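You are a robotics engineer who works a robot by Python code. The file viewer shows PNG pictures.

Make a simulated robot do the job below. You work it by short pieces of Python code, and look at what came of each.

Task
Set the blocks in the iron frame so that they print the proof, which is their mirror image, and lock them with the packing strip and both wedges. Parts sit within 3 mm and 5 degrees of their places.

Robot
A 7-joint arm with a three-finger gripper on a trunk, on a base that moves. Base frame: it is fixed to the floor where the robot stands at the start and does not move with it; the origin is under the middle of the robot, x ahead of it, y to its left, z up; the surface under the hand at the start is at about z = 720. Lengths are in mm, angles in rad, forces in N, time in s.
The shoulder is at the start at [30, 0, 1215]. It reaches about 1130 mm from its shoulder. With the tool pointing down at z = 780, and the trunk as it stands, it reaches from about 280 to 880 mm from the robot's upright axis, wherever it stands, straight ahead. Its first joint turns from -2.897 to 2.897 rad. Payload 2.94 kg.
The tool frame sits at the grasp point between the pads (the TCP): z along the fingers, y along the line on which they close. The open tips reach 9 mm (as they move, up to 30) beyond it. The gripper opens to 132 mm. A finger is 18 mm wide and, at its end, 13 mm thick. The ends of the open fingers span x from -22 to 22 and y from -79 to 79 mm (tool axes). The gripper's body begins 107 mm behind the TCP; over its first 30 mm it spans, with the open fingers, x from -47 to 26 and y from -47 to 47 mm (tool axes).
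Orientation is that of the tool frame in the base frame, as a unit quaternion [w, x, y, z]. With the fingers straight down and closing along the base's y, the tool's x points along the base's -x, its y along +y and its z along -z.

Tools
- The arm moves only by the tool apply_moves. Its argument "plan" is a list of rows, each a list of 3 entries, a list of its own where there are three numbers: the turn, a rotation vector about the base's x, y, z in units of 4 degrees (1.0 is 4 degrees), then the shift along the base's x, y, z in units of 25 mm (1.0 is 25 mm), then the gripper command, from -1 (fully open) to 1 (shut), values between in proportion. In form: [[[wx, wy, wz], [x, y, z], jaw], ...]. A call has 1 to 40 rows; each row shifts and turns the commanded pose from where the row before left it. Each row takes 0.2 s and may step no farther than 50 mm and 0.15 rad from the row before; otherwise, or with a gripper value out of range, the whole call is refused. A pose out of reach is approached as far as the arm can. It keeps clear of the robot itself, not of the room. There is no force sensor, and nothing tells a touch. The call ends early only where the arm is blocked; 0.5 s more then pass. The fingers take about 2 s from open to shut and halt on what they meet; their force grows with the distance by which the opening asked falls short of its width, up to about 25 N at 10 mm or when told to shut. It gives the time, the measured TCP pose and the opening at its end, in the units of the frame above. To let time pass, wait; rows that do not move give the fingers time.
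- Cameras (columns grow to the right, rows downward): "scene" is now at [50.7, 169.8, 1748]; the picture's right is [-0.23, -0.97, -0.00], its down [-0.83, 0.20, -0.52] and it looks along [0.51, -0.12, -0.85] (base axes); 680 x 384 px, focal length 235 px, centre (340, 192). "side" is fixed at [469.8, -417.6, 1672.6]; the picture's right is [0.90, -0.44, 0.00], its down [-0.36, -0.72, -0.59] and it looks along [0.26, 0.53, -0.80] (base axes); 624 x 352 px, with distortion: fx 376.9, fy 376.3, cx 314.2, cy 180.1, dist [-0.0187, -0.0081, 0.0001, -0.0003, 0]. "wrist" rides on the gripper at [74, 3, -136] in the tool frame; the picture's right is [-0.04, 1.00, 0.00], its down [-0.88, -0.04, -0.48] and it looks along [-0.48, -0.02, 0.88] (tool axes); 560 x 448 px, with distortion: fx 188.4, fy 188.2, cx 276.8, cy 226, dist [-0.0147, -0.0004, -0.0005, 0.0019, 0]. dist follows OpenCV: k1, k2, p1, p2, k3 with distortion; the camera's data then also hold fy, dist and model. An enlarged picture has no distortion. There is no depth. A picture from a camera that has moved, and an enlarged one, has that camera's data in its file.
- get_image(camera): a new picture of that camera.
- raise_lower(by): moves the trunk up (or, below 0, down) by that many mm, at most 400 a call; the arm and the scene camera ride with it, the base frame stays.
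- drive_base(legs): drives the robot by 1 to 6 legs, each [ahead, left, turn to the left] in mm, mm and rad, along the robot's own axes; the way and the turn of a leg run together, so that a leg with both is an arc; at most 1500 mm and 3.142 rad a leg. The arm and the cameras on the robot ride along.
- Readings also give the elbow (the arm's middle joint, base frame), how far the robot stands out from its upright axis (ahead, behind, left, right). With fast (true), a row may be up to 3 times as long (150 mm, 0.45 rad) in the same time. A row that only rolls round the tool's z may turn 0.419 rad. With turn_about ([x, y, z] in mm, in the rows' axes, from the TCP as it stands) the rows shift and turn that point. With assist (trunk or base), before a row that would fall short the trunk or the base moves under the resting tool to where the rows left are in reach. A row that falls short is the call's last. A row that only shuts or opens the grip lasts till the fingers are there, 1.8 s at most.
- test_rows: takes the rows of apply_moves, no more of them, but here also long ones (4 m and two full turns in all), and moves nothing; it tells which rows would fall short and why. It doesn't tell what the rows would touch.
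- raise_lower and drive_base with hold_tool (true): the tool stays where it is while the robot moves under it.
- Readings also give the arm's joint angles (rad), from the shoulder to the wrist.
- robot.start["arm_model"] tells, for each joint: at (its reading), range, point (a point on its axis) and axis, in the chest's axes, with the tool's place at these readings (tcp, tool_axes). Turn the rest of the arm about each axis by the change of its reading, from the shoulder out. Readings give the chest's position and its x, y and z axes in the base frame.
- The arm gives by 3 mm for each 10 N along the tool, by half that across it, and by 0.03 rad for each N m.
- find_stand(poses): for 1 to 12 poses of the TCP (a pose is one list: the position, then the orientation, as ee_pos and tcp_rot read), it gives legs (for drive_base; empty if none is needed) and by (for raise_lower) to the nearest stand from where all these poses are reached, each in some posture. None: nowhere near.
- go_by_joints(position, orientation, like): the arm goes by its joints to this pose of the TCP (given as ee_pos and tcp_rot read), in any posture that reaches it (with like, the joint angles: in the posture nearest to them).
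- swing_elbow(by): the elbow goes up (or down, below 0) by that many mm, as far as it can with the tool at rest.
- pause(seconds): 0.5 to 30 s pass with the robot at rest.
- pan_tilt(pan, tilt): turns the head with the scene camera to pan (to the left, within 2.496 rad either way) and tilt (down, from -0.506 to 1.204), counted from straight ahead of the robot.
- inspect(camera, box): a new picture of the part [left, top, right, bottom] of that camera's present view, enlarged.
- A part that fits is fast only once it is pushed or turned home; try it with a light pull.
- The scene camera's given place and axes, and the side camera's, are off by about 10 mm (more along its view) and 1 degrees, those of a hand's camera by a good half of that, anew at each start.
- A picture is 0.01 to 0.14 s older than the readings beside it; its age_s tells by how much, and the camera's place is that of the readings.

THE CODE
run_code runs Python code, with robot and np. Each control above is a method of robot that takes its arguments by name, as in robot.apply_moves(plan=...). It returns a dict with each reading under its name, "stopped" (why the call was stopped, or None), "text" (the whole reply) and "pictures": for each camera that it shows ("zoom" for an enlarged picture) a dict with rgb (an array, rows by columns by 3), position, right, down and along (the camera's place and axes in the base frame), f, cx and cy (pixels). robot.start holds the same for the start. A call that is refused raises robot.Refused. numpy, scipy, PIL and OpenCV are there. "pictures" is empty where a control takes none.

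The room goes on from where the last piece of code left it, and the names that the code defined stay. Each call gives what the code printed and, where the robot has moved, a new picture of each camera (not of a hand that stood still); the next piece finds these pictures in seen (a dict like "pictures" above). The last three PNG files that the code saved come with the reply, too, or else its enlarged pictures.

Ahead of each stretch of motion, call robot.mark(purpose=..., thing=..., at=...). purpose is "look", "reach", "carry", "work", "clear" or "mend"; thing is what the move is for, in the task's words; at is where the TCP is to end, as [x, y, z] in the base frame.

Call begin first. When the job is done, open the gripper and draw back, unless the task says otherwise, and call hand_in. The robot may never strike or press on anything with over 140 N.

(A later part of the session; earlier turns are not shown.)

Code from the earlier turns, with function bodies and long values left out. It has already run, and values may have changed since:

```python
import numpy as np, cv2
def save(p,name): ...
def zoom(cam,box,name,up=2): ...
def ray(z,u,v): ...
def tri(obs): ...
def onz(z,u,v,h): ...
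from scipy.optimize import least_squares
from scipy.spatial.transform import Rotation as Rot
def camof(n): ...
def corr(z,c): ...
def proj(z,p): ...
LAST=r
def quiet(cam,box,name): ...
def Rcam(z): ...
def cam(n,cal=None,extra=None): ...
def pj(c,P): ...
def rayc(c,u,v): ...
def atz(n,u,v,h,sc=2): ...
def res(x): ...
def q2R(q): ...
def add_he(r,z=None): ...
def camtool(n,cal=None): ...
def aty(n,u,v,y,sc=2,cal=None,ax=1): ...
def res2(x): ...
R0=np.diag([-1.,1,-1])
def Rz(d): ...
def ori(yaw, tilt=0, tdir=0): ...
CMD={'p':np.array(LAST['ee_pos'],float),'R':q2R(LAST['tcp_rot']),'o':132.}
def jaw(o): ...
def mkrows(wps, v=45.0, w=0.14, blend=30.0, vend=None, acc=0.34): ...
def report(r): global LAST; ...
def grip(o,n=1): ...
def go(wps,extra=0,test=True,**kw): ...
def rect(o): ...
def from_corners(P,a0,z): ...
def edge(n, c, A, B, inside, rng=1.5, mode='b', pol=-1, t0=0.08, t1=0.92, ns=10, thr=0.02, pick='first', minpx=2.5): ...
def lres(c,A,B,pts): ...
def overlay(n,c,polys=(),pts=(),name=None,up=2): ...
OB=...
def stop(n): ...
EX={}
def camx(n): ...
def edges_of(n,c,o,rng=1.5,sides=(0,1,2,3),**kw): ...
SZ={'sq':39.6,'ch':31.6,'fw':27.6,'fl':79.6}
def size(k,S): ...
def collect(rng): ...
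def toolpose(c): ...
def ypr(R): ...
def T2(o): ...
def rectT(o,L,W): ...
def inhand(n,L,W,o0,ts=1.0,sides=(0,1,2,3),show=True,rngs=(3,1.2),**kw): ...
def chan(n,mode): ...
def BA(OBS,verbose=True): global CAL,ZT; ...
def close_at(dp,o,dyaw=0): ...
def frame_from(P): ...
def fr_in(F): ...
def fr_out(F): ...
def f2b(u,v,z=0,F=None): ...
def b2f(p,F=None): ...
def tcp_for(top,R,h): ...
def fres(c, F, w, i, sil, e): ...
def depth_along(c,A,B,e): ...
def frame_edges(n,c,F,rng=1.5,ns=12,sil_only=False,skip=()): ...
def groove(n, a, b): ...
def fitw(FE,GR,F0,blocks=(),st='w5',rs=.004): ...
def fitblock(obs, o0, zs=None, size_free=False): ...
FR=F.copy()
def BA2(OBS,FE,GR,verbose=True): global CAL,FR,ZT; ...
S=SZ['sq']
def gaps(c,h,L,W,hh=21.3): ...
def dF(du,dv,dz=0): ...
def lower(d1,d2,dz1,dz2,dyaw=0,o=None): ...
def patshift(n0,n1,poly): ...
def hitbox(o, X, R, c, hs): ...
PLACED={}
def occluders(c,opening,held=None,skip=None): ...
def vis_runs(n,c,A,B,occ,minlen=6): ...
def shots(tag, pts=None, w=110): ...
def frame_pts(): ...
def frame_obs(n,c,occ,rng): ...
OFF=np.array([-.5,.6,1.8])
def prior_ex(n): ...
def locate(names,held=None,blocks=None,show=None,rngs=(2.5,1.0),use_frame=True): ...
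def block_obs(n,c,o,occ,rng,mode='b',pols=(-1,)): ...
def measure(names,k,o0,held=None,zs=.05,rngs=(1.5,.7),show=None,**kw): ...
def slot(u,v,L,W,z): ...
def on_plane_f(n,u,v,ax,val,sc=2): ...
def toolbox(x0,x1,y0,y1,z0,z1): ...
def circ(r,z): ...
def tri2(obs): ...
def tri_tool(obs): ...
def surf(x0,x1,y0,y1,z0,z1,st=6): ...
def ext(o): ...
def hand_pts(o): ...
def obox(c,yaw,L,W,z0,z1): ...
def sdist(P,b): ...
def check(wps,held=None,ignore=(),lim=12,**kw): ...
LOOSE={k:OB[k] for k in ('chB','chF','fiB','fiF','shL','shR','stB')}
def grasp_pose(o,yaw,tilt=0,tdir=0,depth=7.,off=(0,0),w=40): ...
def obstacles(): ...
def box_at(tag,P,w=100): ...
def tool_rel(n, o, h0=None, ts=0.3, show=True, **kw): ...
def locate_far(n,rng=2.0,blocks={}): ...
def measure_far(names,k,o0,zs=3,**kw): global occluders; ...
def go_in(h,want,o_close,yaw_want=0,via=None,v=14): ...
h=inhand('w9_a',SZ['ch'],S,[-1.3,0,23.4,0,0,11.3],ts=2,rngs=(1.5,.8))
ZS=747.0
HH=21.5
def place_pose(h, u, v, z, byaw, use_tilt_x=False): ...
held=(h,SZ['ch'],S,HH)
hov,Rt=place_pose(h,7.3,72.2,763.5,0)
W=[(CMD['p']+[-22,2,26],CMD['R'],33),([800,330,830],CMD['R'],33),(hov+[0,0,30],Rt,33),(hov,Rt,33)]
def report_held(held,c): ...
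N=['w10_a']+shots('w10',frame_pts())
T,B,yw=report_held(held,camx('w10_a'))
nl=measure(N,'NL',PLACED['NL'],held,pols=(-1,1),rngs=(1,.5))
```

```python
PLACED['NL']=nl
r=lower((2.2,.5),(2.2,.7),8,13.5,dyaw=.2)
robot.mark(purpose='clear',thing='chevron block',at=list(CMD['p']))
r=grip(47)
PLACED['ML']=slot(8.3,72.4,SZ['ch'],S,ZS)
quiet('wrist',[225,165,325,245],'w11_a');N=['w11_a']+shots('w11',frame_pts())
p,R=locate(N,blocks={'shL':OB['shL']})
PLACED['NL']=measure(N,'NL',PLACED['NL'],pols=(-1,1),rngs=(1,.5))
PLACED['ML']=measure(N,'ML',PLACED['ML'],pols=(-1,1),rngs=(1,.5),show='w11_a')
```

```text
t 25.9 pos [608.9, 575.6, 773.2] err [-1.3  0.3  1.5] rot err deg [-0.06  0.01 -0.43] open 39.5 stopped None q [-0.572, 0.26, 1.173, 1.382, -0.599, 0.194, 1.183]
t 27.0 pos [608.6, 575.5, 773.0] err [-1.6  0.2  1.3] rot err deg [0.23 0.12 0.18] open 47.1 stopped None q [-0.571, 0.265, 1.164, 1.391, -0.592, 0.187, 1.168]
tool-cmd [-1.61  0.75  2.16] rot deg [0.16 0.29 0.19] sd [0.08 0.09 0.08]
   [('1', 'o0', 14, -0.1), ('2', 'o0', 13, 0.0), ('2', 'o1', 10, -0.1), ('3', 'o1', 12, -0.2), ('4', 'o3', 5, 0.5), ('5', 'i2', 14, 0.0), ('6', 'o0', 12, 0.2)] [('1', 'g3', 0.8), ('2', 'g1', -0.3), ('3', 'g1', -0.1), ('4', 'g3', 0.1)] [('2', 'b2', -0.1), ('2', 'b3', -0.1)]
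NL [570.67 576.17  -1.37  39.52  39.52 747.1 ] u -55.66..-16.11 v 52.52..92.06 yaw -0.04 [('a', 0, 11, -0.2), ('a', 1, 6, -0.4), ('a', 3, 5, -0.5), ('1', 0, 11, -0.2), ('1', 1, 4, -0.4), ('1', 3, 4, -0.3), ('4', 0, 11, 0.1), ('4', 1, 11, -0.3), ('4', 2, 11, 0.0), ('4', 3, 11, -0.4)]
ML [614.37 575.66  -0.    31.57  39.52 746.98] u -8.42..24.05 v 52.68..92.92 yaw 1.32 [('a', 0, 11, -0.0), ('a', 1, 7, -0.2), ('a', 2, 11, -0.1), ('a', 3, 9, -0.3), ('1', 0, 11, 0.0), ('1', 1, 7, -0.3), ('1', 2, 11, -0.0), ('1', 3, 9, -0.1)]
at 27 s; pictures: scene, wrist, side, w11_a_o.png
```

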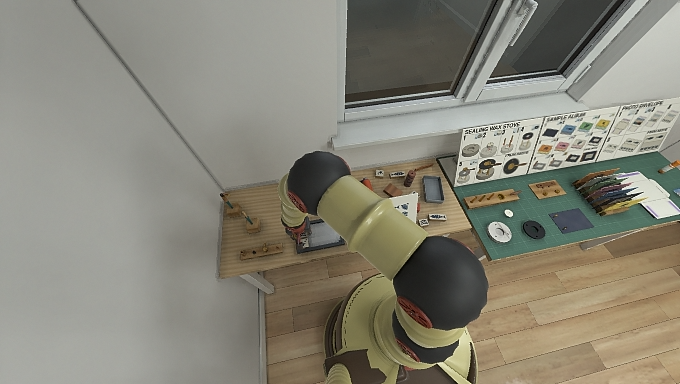

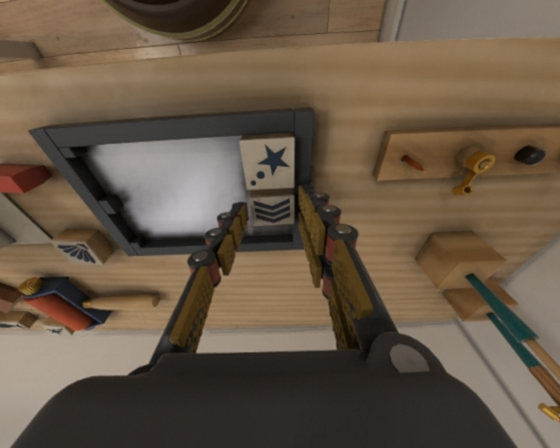

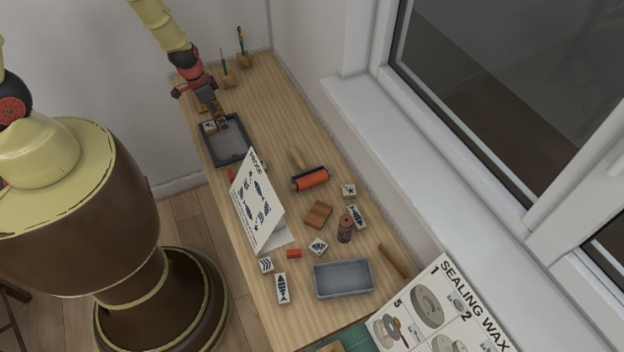

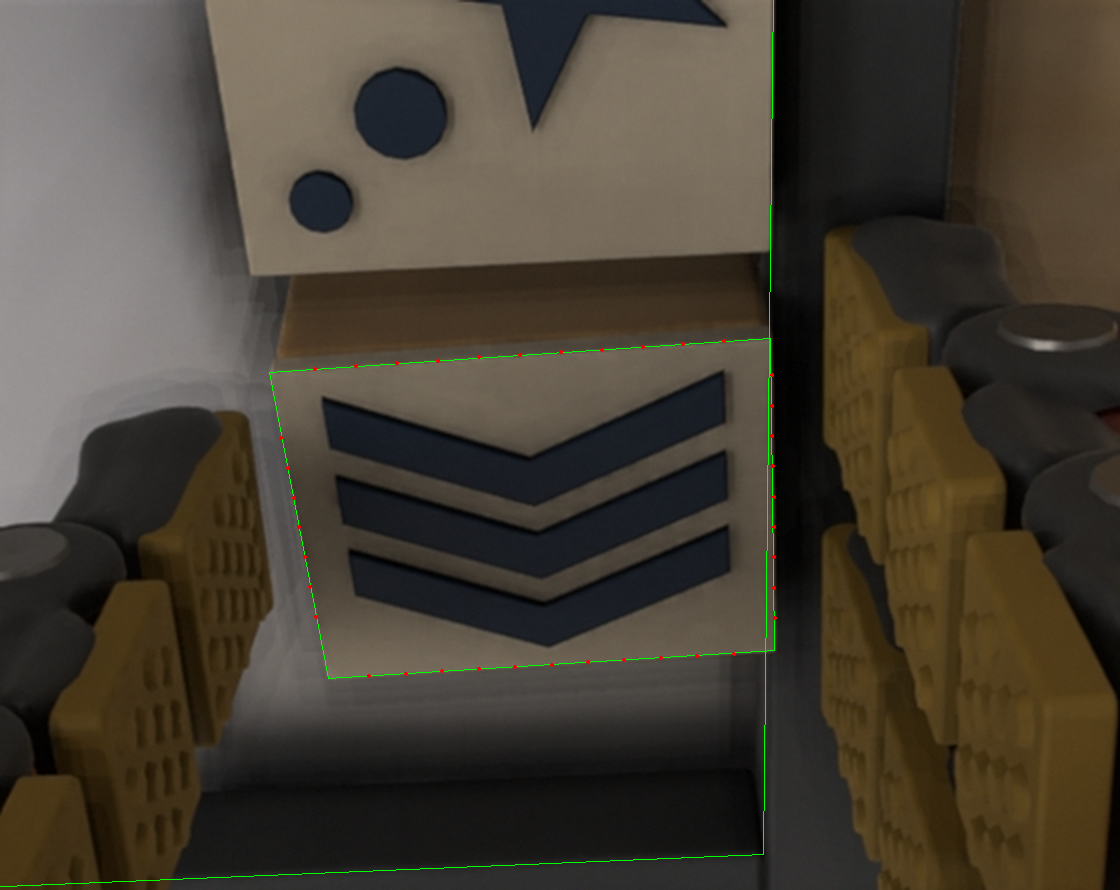

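```python
_hp=hand_pts
def hand_pts(o):
    D=_hp(o);cube=surf(-14,14,-14,14,-14,14,5)@Rot.from_euler('y',-28.5,degrees=True).as_matrix().T+[79,2.5,-152]
    D['cam']=np.concatenate([cube,surf(30,70,-8,10,-147,-162)]);return D
def grasp_for(o,yaw,want,tilt=0,tdir=0):
    R=ori(yaw,tilt,tdir);return np.array([o[0],o[1],o[5]])-R@np.array(want,float)-OFF,R
o=LOOSE['shL'];want=[3.8,0,23.3]
g,Rg=grasp_for(o,o[2]+90,want,4,o[2]-90);print(g)
W=[(CMD['p']+[0,0,48],CMD['R'],47),(g+[0,8,62],Rg,54),(g+[0,2,20],Rg,54)]
check(W+[(g,Rg,54)],lim=16,acc=.25,blend=20)
```

```text
[661.63928424 345.42091111 762.08027336]
16 rows; every row is in reach {('fing', 'NL'): (5.4, 0.0), ('fing', 'ML'): (3.6, 0.0), ('fing', 'fL'): (7.1, 0.0), ('fing', 'shL'): (7.2, 0.98), ('fing', 'table'): (13.5, 1.0), ('cam', 'card'): (12.3, 1.0)}
at 27 s; pictures: scene, wrist, side
```

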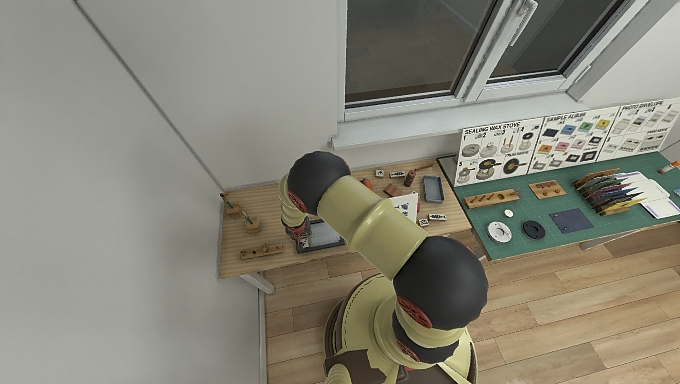

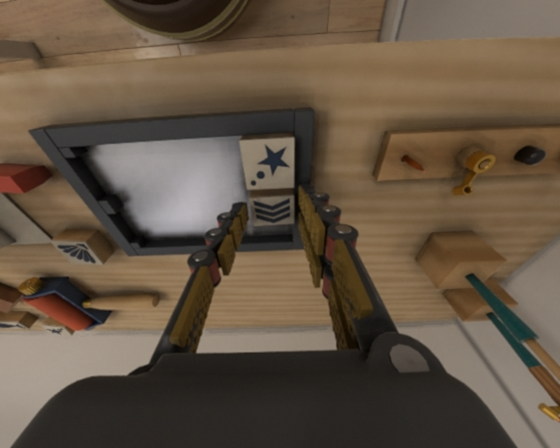

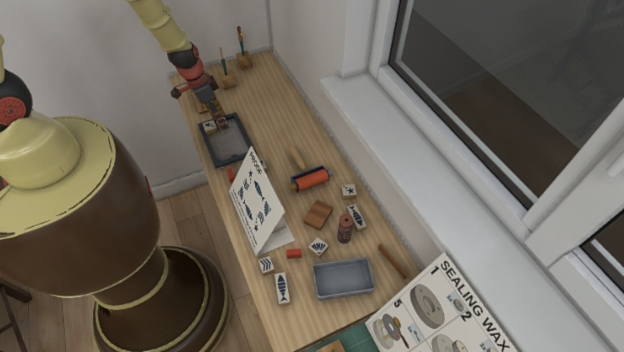

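```python
robot.mark(purpose='reach',thing='shell block',at=list(g))
r=go(W,acc=.25,blend=20)
quiet('wrist',box_at('w12',rect(o)),'w12_a')
h=tool_rel('w12_a',o)
zoom('side',[200,80,310,190],'d12_a')
```

```text
t 30.8 pos [660.4, 346.6, 783.2] err [-1.2 -0.8  1.1] rot err deg [-0.14 -0.01 -0.03] open 53.2 stopped None q [-0.077, 0.66, 0.506, 1.761, -0.3, 0.234, -1.072]
expected      [ 4.34 -0.34 43.39 89.85  0.09 -4.06]
in tool frame [ 4.2  -1.5  42.34 90.14  0.11 -4.13] [(0, 10, -0.03), (1, 10, 0.03), (2, 10, -0.03), (3, 10, 0.03)]
d12_a (350, 624, 3) 1194.3 500.1 318.7
at 31 s; pictures: scene, wrist, side, w12_a_o.png, d12_a.png
```

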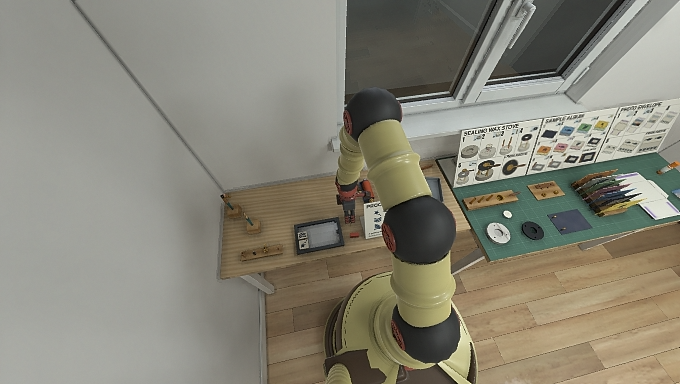

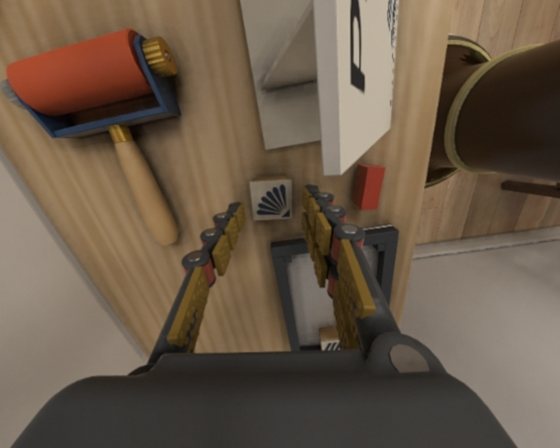

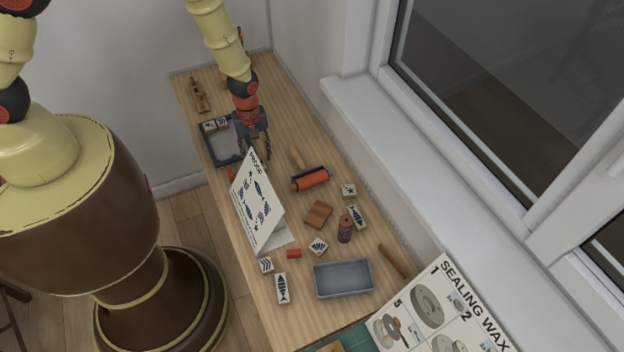

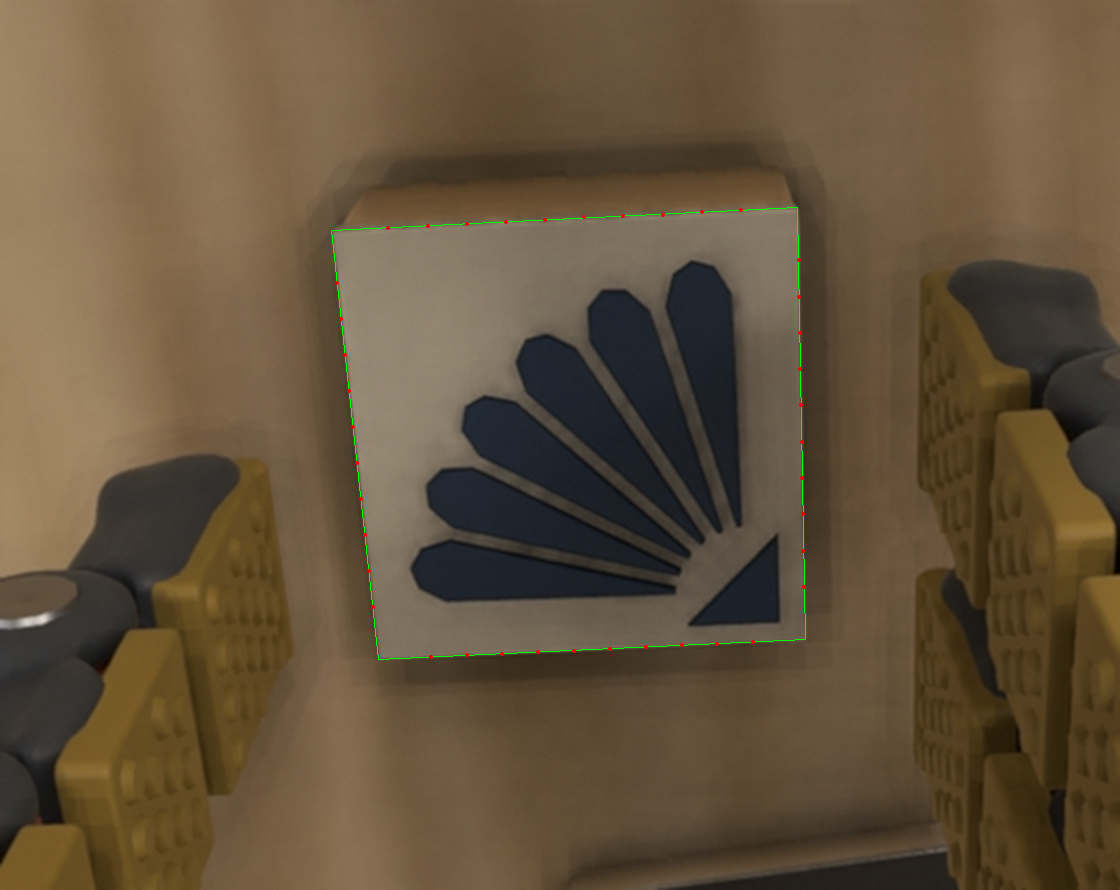

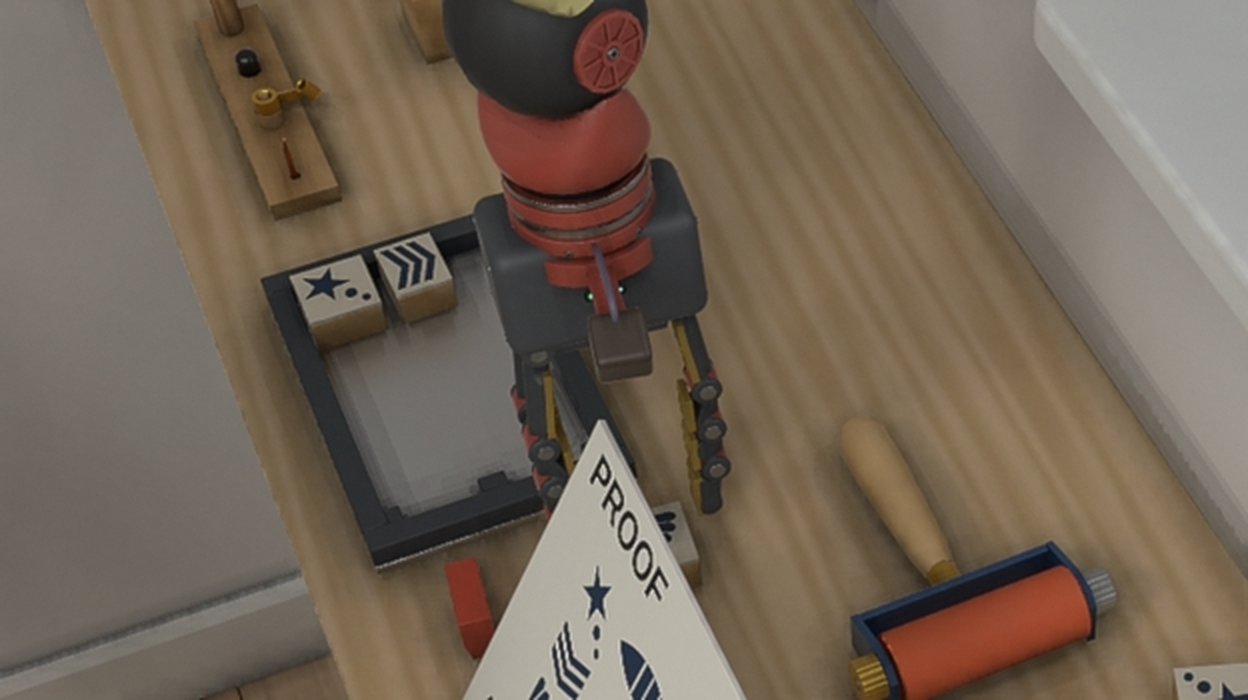

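```python
quiet('wrist',[325,150,419,225],'w12_b')
h[3]-=90
r=go_in(h,[3.8,0,22.9],33)
quiet('wrist',[225,160,325,240],'w13_a')
h=inhand('w13_a',S,S,[3.8,0,23.0,0,0,-4.1],ts=1,rngs=(1.5,.8))
hov,Rt=place_pose(h,46.0,72.2,763.5,0)
held=(h,S,S,HH);shL=LOOSE.pop('shL')
W=[(CMD['p']+[0,4,50],CMD['R'],33),(hov+[0,0,30],Rt,33),(hov,Rt,33)]
check(W,held,acc=.25,blend=20)
```

```text
t 32.6 pos [662.5, 345.7, 764.1] err [-0.4  0.2  1.4] rot err deg [-0.13  0.16  0.1 ] open 39.9 stopped None q [-0.073, 0.698, 0.52, 1.726, -0.323, 0.22, -1.051]
in tool frame [ 3.6   0.05 23.98 -0.01 -0.02 -4.68] [(0, 10, 0.02), (1, 10, -0.03), (2, 10, 0.02), (3, 8, -0.03)]
16 rows; every row is in reach {('held', 'table'): (4.8, 0.0), ('held', 'ML'): (2.3, 1.0), ('held', 'fF'): (3.5, 1.0), ('held', 'fL'): (3.6, 1.0)}
at 33 s; pictures: scene, wrist, side, w13_a_o.png
```

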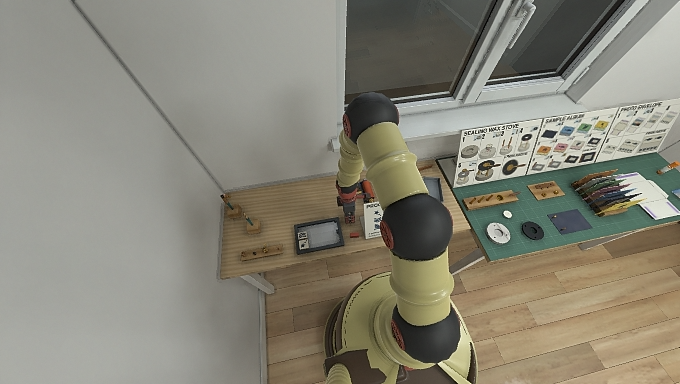

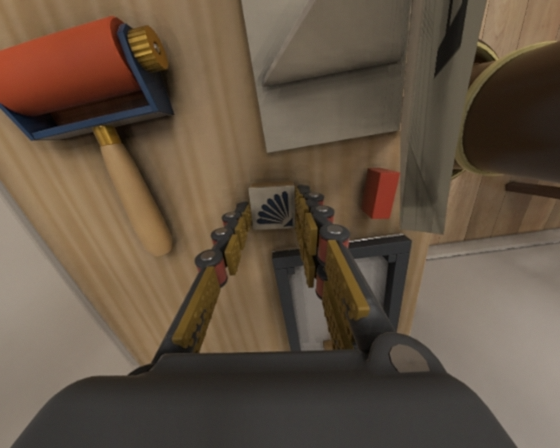

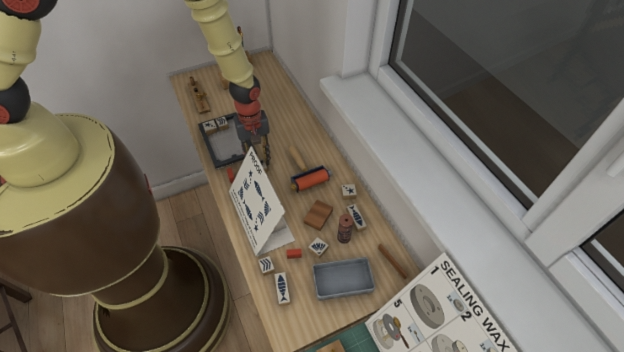

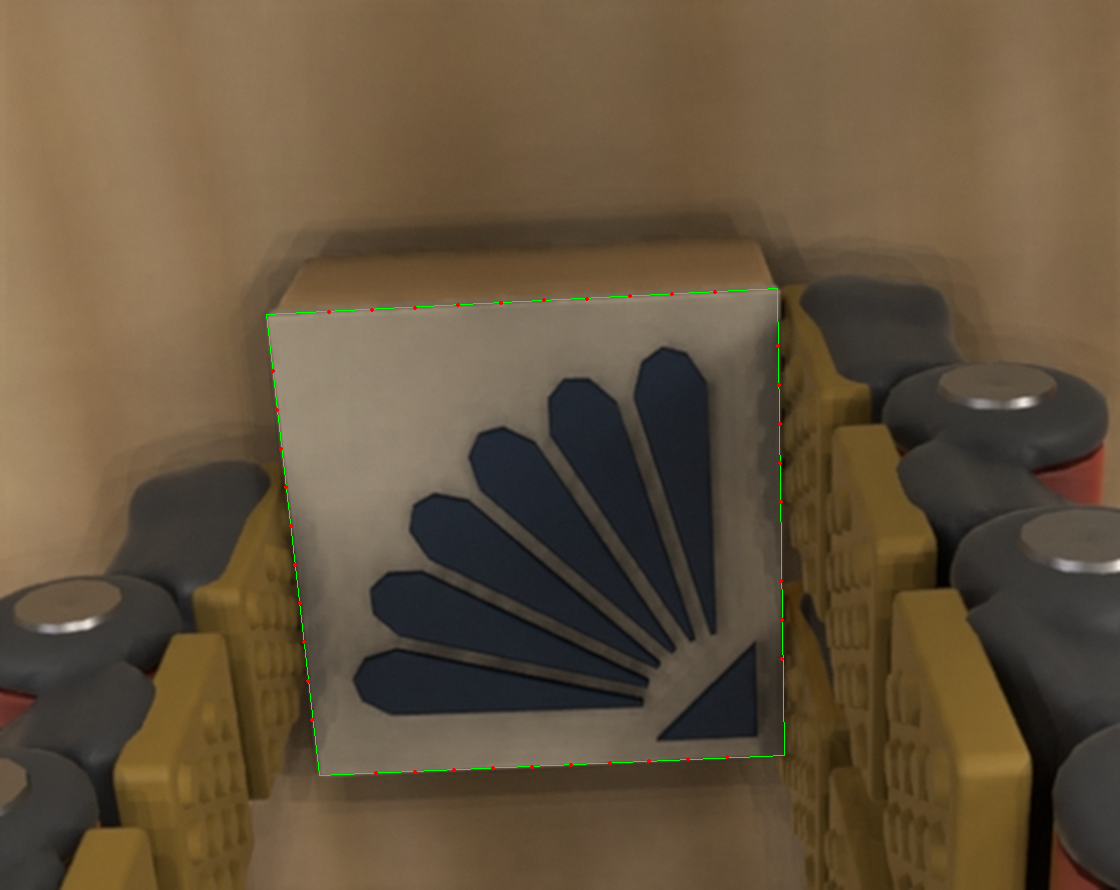

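```python
h=inhand('w13_a',S,S,[3.8,0,23.6,0,0,-4.15],ts=.12,rngs=(1.0,.8),show=False);held=(h,S,S,HH)
hov,Rt=place_pose(h,47.5,72.2,763.5,0)
robot.mark(purpose='carry',thing='shell block',at=list(place_pose(h,36.5,72.4,747,0)[0]))
W=[(CMD['p']+[0,4,50],CMD['R'],33),(hov+[2,0,30],Rt,33),(hov,Rt,33)]
r=go(W,acc=.25,blend=20)
quiet('wrist',[225,160,325,240],'w14_a');d=patshift('w13_a','w14_a',rectT(h,S-3,S-3))
N=['w14_a']+shots('w14',frame_pts())
p,R=locate(N,held)
T,B,yw=report_held(held,camx('w14_a'))
for k in ('NL','ML'): PLACED[k]=measure(N,k,PLACED[k],held,pols=(-1,1),rngs=(1,.5))
overlay('w14_a',camx('w14_a'),[rect(PLACED['ML']),fr_in(FR),np.array([f2b(*q) for q in B])])
```

```text
in tool frame [ 3.67  0.06 23.79  0.   -0.01 -4.28] [(0, 10, 0.15), (1, 10, -0.16), (2, 10, 0.17), (3, 8, -0.21)]
t 36.2 pos [658.0, 574.1, 786.8] err [-2.   0.7  1.7] rot err deg [-0.39  0.08  0.08] open 39.9 stopped None q [-0.452, 0.737, 0.469, 1.574, 0.077, 0.429, 0.403]
pattern shift px [[0.5, 0.2], [-0.0, 0.1], [-0.4, 0.3], [0.1, 0.3]] 0.98
tool-cmd [-0.4   0.77  0.9 ] rot deg [-0.35  0.37  0.18] sd [0.34 0.49 0.33]
   [('2', 'o0', 14, 0.4), ('2', 'o1', 10, -0.1), ('3', 'o1', 9, -0.1), ('3', 'o2', 14, 0.3), ('4', 'o3', 4, -0.8), ('5', 'o1', 13, -0.1), ('6', 'o2', 4, -0.2)] [('2', 'g1', -0.0), ('3', 'g1', 0.1), ('4', 'g3', 1.9)] []
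held bottom u 27.48..67.13 v 52.26..91.90 z 740.89..741.39 | top u 27.62..67.27 v 52.39..92.03 z 762.64 | yaw 0.18 centre [ 47.31  72.08 741.14]
  tips [[28.6, 92.0, 757.8], [72.5, 92.1, 754.3], [41.7, 52.1, 757.0], [59.6, 52.2, 755.6]]
NL [571.01 575.9   -1.38  39.52  39.52 746.59] u -55.32..-15.76 v 52.25..91.81 yaw -0.06 [('4', 0, 11, 0.1), ('4', 1, 11, -0.3), ('4', 2, 11, -0.0), ('4', 3, 11, -0.4), ('6', 1, 4, -0.3)]
ML [614.57 575.41  -0.08  31.57  39.52 746.97] u -8.19..24.23 v 52.45..92.64 yaw 1.25 [('a', 0, 11, -0.1), ('a', 1, 4, -0.1), ('a', 3, 4, -0.3), ('1', 0, 11, -0.1), ('1', 1, 9, -0.2), ('1', 2, 4, 0.9), ('1', 3, 9, -0.1), ('7', 3, 9, -0.1)]
at 36 s; pictures: scene, wrist, side, w14_a_o.png
```

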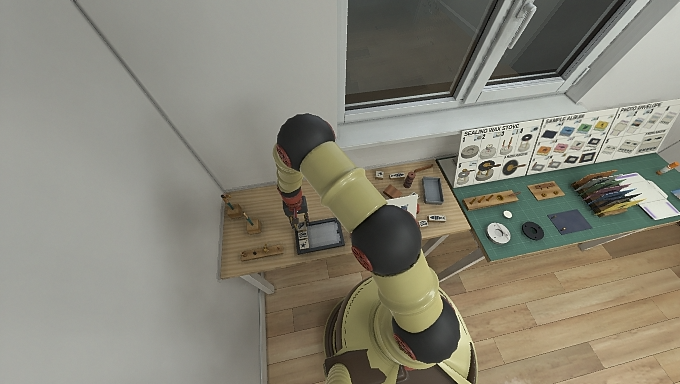

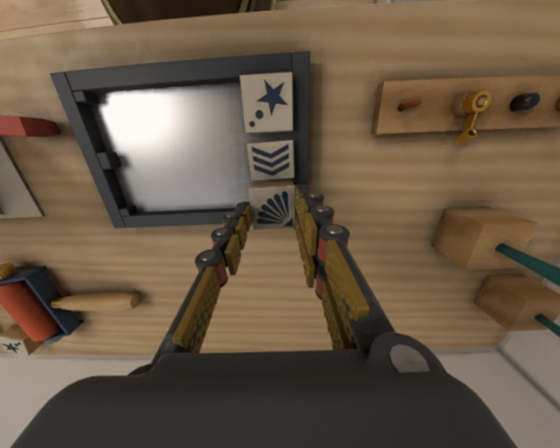

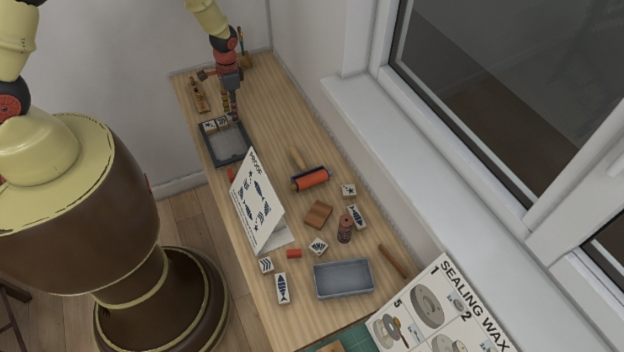

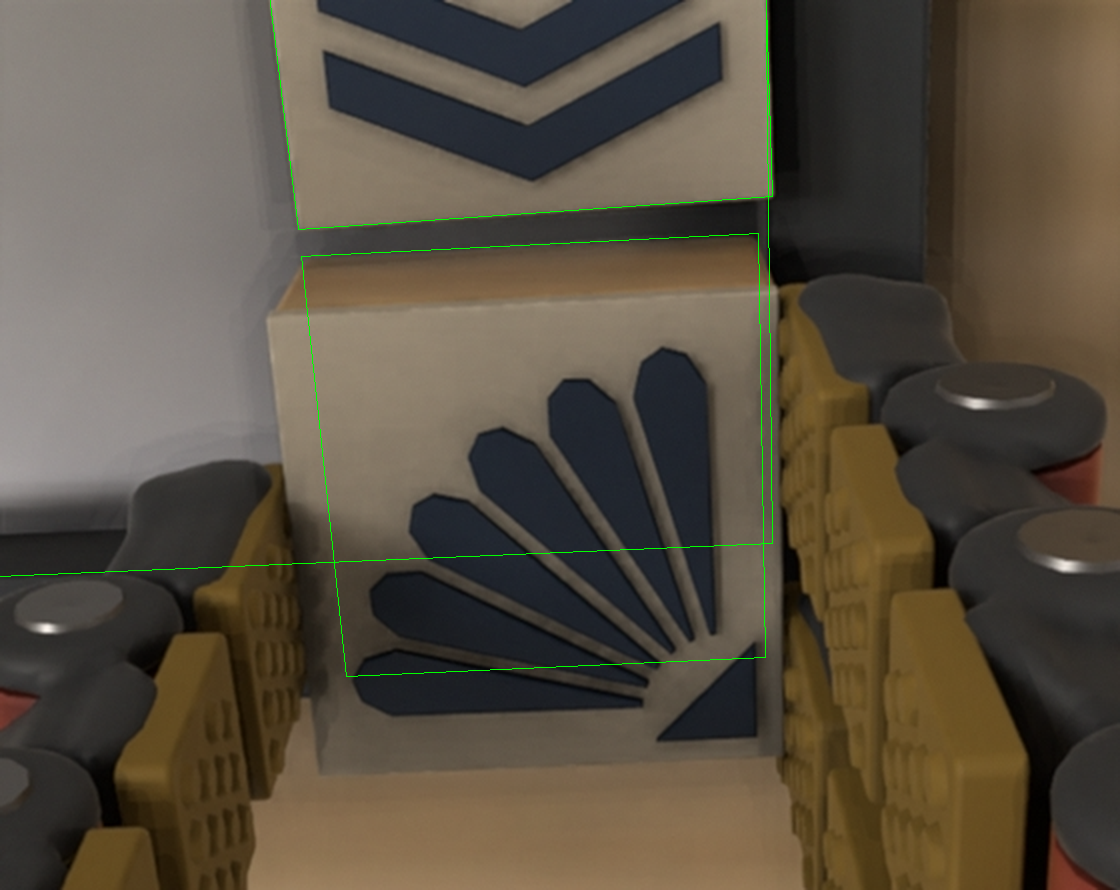

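```python
PLACED['NL']=np.array([570.67,576.17,-1.37,S,S,747.0]);PLACED['ML']=np.array([614.37,575.66,0,SZ['ch'],S,747.0])
p,R=locate(N,held,blocks={k:PLACED[k] for k in('NL','ML')})
T,B,yw=report_held(held,camx('w14_a'))
du=55.4-B[:,0].max();dv=92.2-B[:,1].max();dz=740.0-B[:,2].min();print(du,dv,dz)
r=go([(CMD['p']+dF(du,dv,dz),Rz(-yw)@CMD['R'],33)],v=3.5,acc=.5)
quiet('wrist',[225,160,325,240],'w15_a');d=patshift('w13_a','w15_a',rectT(h,S-3,S-3))
PLACED['ML']=slot(0,72.4,SZ['ch'],S,ZS)
N=['w15_a']+shots('w15',frame_pts())
p,R=locate(N,held)
T,B,yw=report_held(held,camx('w15_a'))
M15={k:measure(N,k,PLACED[k],held,pols=(-1,1),rngs=(1,.5)) for k in ('NL','ML')}
overlay('w15_a',camx('w15_a'),[rect(M15['ML']),fr_in(FR),np.array([f2b(*q) for q in B])])
```

```text
tool-cmd [-0.8   1.15  1.41] rot deg [-0.32  0.23  0.31] sd [0.09 0.11 0.12]
   [('2', 'o0', 14, 1.2), ('2', 'o1', 10, 0.0), ('3', 'o1', 9, -0.2), ('3', 'o2', 14, 0.3), ('4', 'o3', 4, 0.3), ('5', 'o1', 13, -0.0), ('6', 'o2', 4, 0.6)] [('2', 'g1', -0.0), ('3', 'g1', 0.2), ('4', 'g3', 0.9)] [('a', 'b0', 0.0), ('a', 'b1', -0.2), ('a', 'b3', -0.8), ('1', 'b0', 0.0), ('1', 'b1', -0.3), ('1', 'b2', 0.3), ('1', 'b3', -0.5), ('4', 'b0', -0.2), ('4', 'b1', -0.6), ('4', 'b2', 0.7), ('4', 'b3', 0.1), ('6', 'b1', -0.7), ('7', 'b3', -0.5)]
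held bottom u 27.14..66.88 v 52.59..92.33 z 741.45..741.82 | top u 27.23..66.96 v 52.71..92.45 z 763.13 | yaw 0.31 centre [ 47.01  72.46 741.63]
  tips [[28.2, 92.3, 758.3], [72.1, 92.6, 754.8], [41.4, 52.5, 757.5], [59.4, 52.6, 756.1]]
-11.478327214179878 -0.1273971509512819 -1.4476160904996505
t 37.5 pos [646.6, 572.1, 783.5] err [-1.9 -1.4 -0.2] rot err deg [-0.29  0.08 -0.07] open 39.9 stopped None q [-0.459, 0.721, 0.482, 1.597, 0.08, 0.407, 0.414]
pattern shift px [[0.5, 0.2], [-0.0, 0.1], [-0.4, 0.3], [0.1, 0.3]] 0.982
tool-cmd [-0.5  -0.49  0.39] rot deg [-0.55  0.47 -0.11] sd [0.37 0.37 0.29]
   [('a', 'o0', 11, 0.1), ('1', 'o0', 11, -0.1), ('2', 'o0', 14, 0.1), ('2', 'o1', 11, 0.0), ('3', 'o1', 9, -0.1), ('3', 'o2', 9, 0.3), ('4', 'o3', 4, -0.0), ('6', 'o0', 14, 0.1), ('6', 'o1', 14, -0.1)] [('2', 'g1', -0.0), ('3', 'g1', 0.4), ('4', 'g3', 0.7), ('6', 'g1', 0.1)] []
held bottom u 15.78..55.59 v 50.68..90.49 z 738.83..739.53 | top u 15.95..55.76 v 50.89..90.70 z 760.68 | yaw -0.43 centre [ 35.69  70.58 739.18]
  tips [[17.2, 90.8, 755.8], [61.1, 90.4, 752.2], [29.9, 50.8, 755.2], [47.8, 50.6, 753.7]]
NL [571.12 576.13  -1.83  39.52  39.52 746.35] u -55.37..-15.50 v 52.33..92.19 yaw -0.50 [('4', 0, 11, 1.0), ('4', 1, 11, -0.3), ('4', 2, 11, 0.0), ('4', 3, 11, -0.4), ('5', 1, 8, -0.3)]
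ML [606.89 575.55  -1.74  31.57  39.52 746.62] u -15.59..16.26 v 52.64..92.38 yaw -0.41 [('a', 1, 6, -0.1), ('a', 3, 5, -0.3), ('1', 1, 8, -0.2), ('1', 3, 7, -0.1), ('4', 2, 11, -0.2), ('4', 3, 4, -0.1)]
at 38 s; pictures: scene, wrist, side, w15_a_o.png
```

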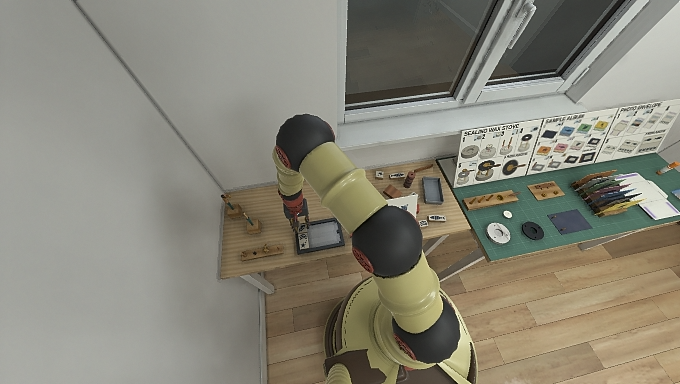

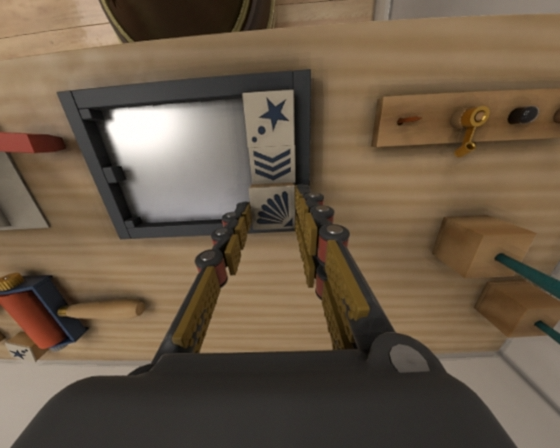

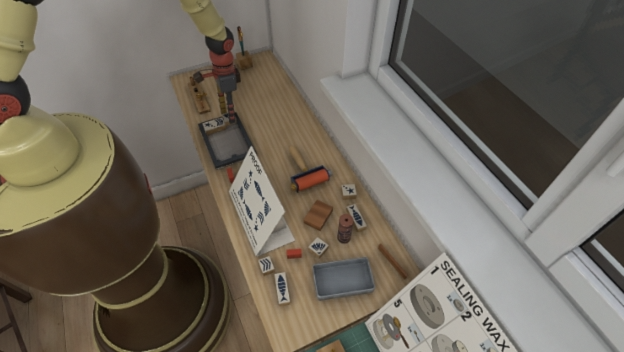

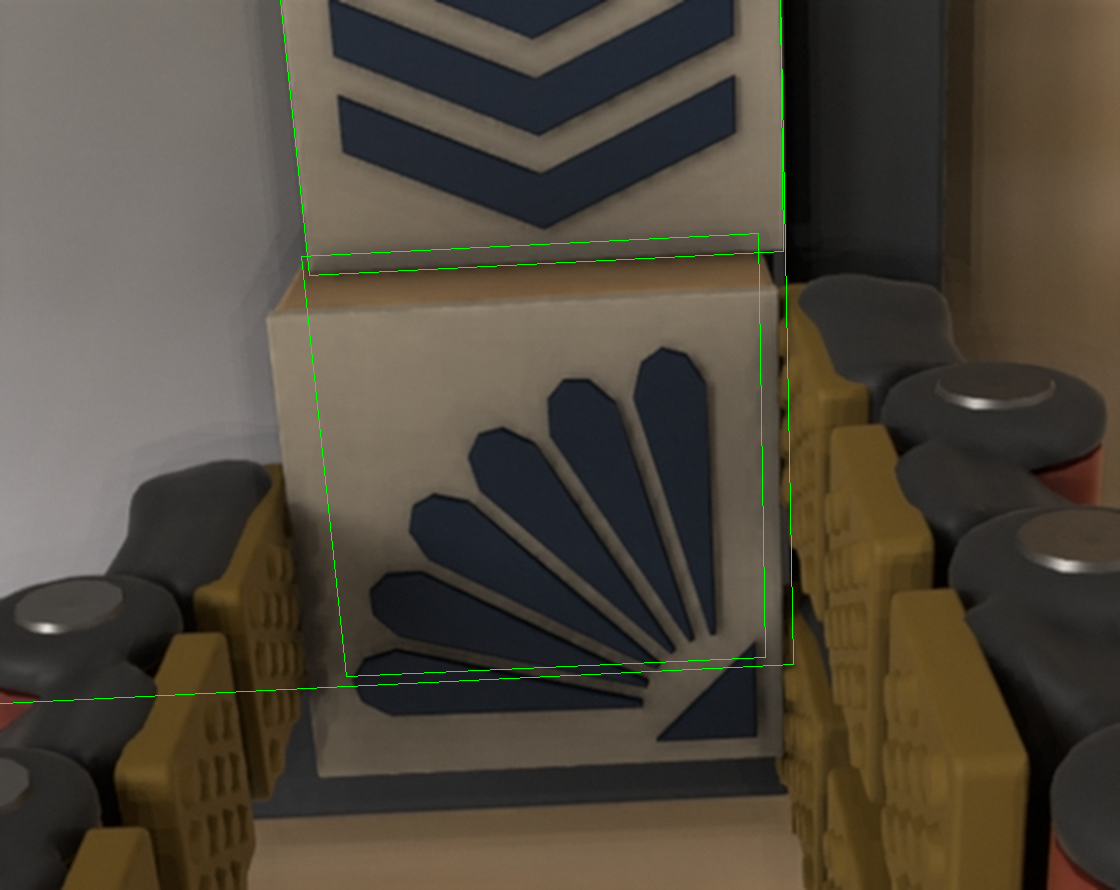

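```python
r=lower((0.1,.6),(0.1,1.3),6,13.3,dyaw=.3)
quiet('wrist',[225,160,325,240],'w16_a');d=patshift('w13_a','w16_a',rectT(h,S-3,S-3))
N=['w16_a']+shots('w16',frame_pts())
p,R=locate(N,held)
T,B,yw=report_held(held,camx('w16_a'))
overlay('w16_a',camx('w16_a'),[rect(M15['ML']),fr_in(FR),np.array([f2b(*q) for q in T])])
```

```text
t 38.8 pos [647.3, 573.1, 771.2] err [-1.3 -1.7  0.8] rot err deg [-0.29  0.08 -0.37] open 39.9 stopped None q [-0.463, 0.747, 0.487, 1.578, 0.084, 0.394, 0.412]
pattern shift px [[0.5, 0.2], [-0.0, 0.2], [-0.4, 0.3], [0.1, 0.3]] 0.981
tool-cmd [-1.28 -0.36  1.06] rot deg [-0.48  0.25 -0.35] sd [0.28 0.21 0.18]
   [('1', 'o0', 10, -0.2), ('2', 'o0', 13, 0.1), ('2', 'o1', 13, -0.1), ('3', 'o2', 14, 0.3), ('4', 'o3', 7, -0.0), ('6', 'o0', 6, 0.2), ('6', 'o0', 6, 0.5), ('7', 'o1', 12, -0.1)] [('2', 'g1', -0.1), ('4', 'g3', 0.5)] []
held bottom u 15.29..55.05 v 52.17..91.94 z 726.29..726.79 | top u 15.38..55.15 v 52.35..92.12 z 748.04 | yaw -0.37 centre [ 35.17  72.05 726.54]
  tips [[16.6, 92.2, 743.1], [60.5, 91.9, 739.7], [29.3, 52.2, 742.5], [47.3, 52.1, 741.0]]
at 39 s; pictures: scene, wrist, side, w16_a_o.png
```

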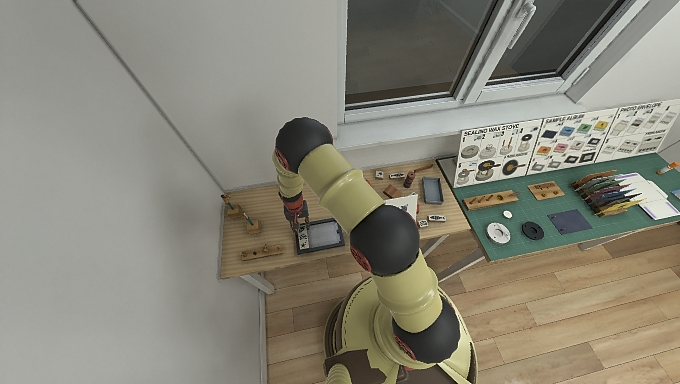

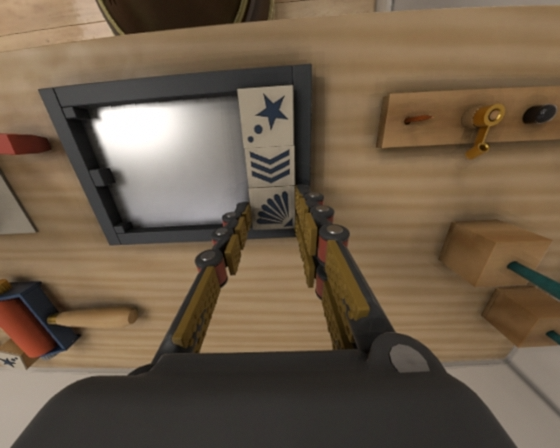

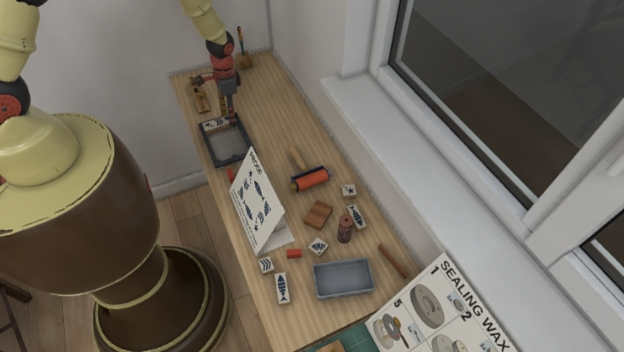

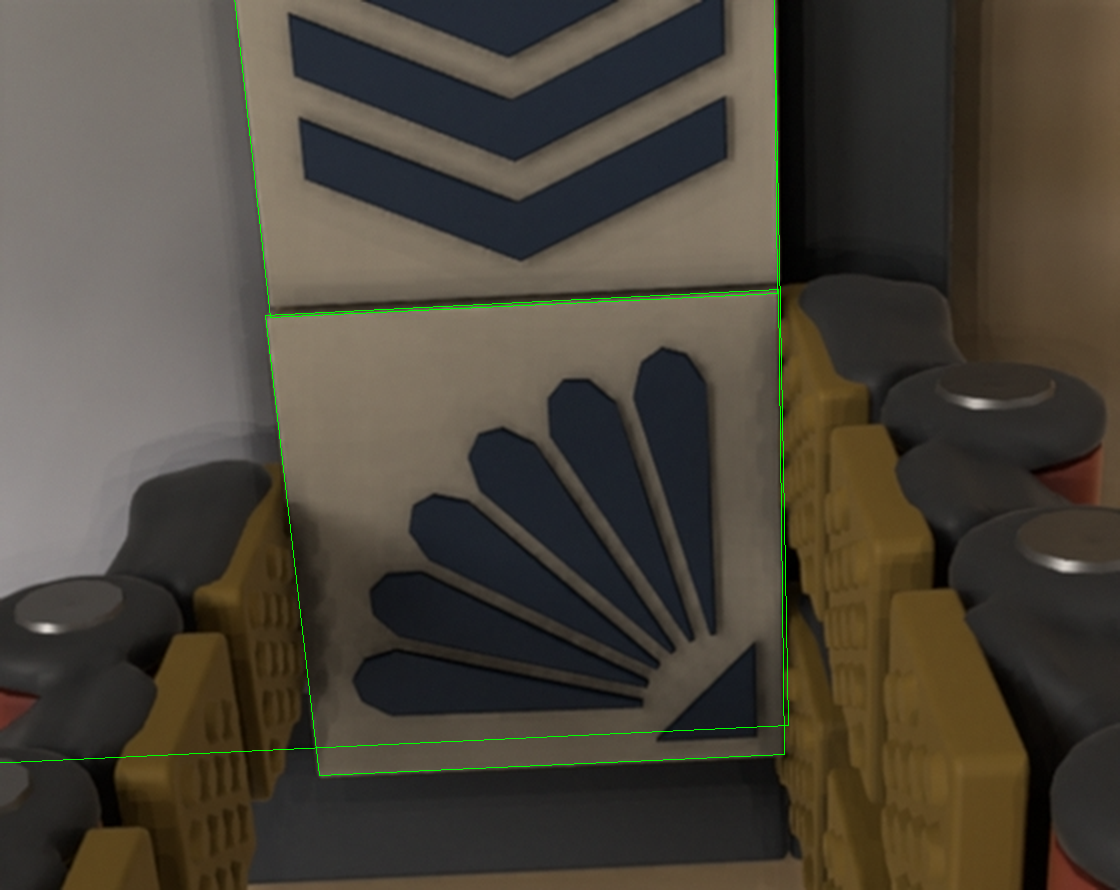

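```python
robot.mark(purpose='clear',thing='shell block',at=list(CMD['p']))
r=grip(47)
PLACED['NL']=slot(-36.0,72.3,S,S,ZS);PLACED['ML']=slot(-.4,72.5,SZ['ch'],S,ZS);PLACED['FL']=slot(35.3,72.2,S,S,ZS)
o=LOOSE['fiB'];want=[0,0,22.8]
g,Rg=grasp_for(o,o[2]-90,want,4,o[2]);print(g)
W=[(CMD['p']+[0,0,48],CMD['R'],47),([795,200,835],Rg,42),(g+[-14,10,48],Rg,42),(g+[-2,0,15],Rg,42)]
check(W+[(g,Rg,42)],lim=16,acc=.25,blend=20)
```

```text
t 39.6 pos [648.0, 573.9, 771.1] err [-0.6 -0.9  0.7] rot err deg [-0.26  0.31  0.32] open 46.9 stopped None q [-0.461, 0.75, 0.487, 1.576, 0.082, 0.396, 0.405]
[840.69813227  36.75785484 761.84656593]
21 rows; every row is in reach {('fing', 'ML'): (5.6, 0.0), ('fing', 'FL'): (2.6, 0.0), ('fing', 'fF'): (7.8, 0.0), ('fing', 'fL'): (8.2, 0.0), ('body', 'sill'): (8.2, 0.98), ('fing', 'sleeve'): (11.2, 0.99), ('fing', 'fiB'): (6.7, 1.0), ('fing', 'table'): (11.9, 1.0)}
at 40 s; pictures: scene, wrist, side
```

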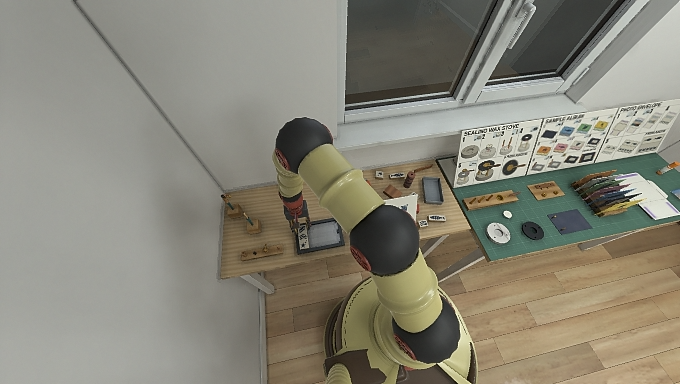

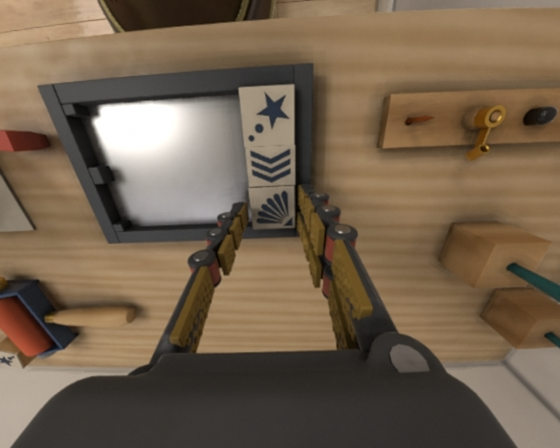

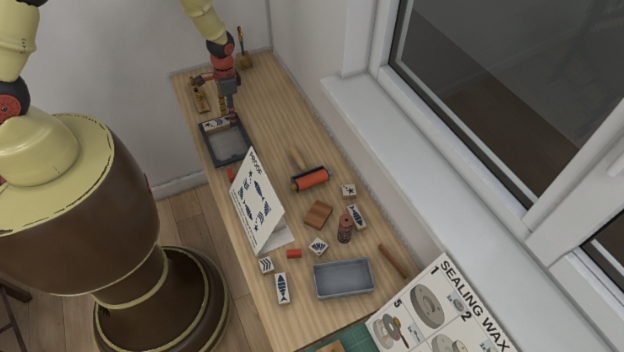

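```python
W=[(CMD['p']+[0,0,48],CMD['R'],47),([795,200,825],Rg,42),(g+[-16,28,34],Rg,42),(g+[-3,2,14],Rg,42)]
check(W+[(g,Rg,42)],lim=16,acc=.25,blend=20)
robot.mark(purpose='reach',thing='fish block',at=list(g))
r=go(W,acc=.25,blend=20)
quiet('wrist',box_at('w17',rect(o),130),'w17_a')
h=tool_rel('w17_a',o)
zoom('side',[290,90,420,250],'d17_a')
```

```text
20 rows; every row is in reach {('fing', 'ML'): (5.7, 0.0), ('fing', 'FL'): (2.7, 0.0), ('fing', 'fF'): (8.0, 0.0), ('fing', 'fL'): (8.4, 0.0), ('body', 'sill'): (9.0, 0.98), ('fing', 'fiB'): (6.4, 0.99), ('fing', 'sleeve'): (11.2, 1.0), ('fing', 'table'): (11.9, 1.0)}
t 44.6 pos [837.6, 37.2, 774.5] err [-0.1 -1.6 -1.3] rot err deg [ 0.13  0.34 -0.03] open 42.5 stopped None q [0.419, 1.023, 0.321, 1.14, 0.042, 0.592, 1.216]
expected      [ -1.65   2.26  36.99 -90.15   3.91   0.06]
in tool frame [  0.37   2.55  34.33 -89.94   3.91   0.09] [(0, 10, -0.02), (1, 10, 0.01), (2, 10, -0.03), (3, 10, 0.01)]
d17_a (350, 624, 3) 821.3 222.7 197.2
at 45 s; pictures: scene, wrist, side, w17_a_o.png, d17_a.png
```

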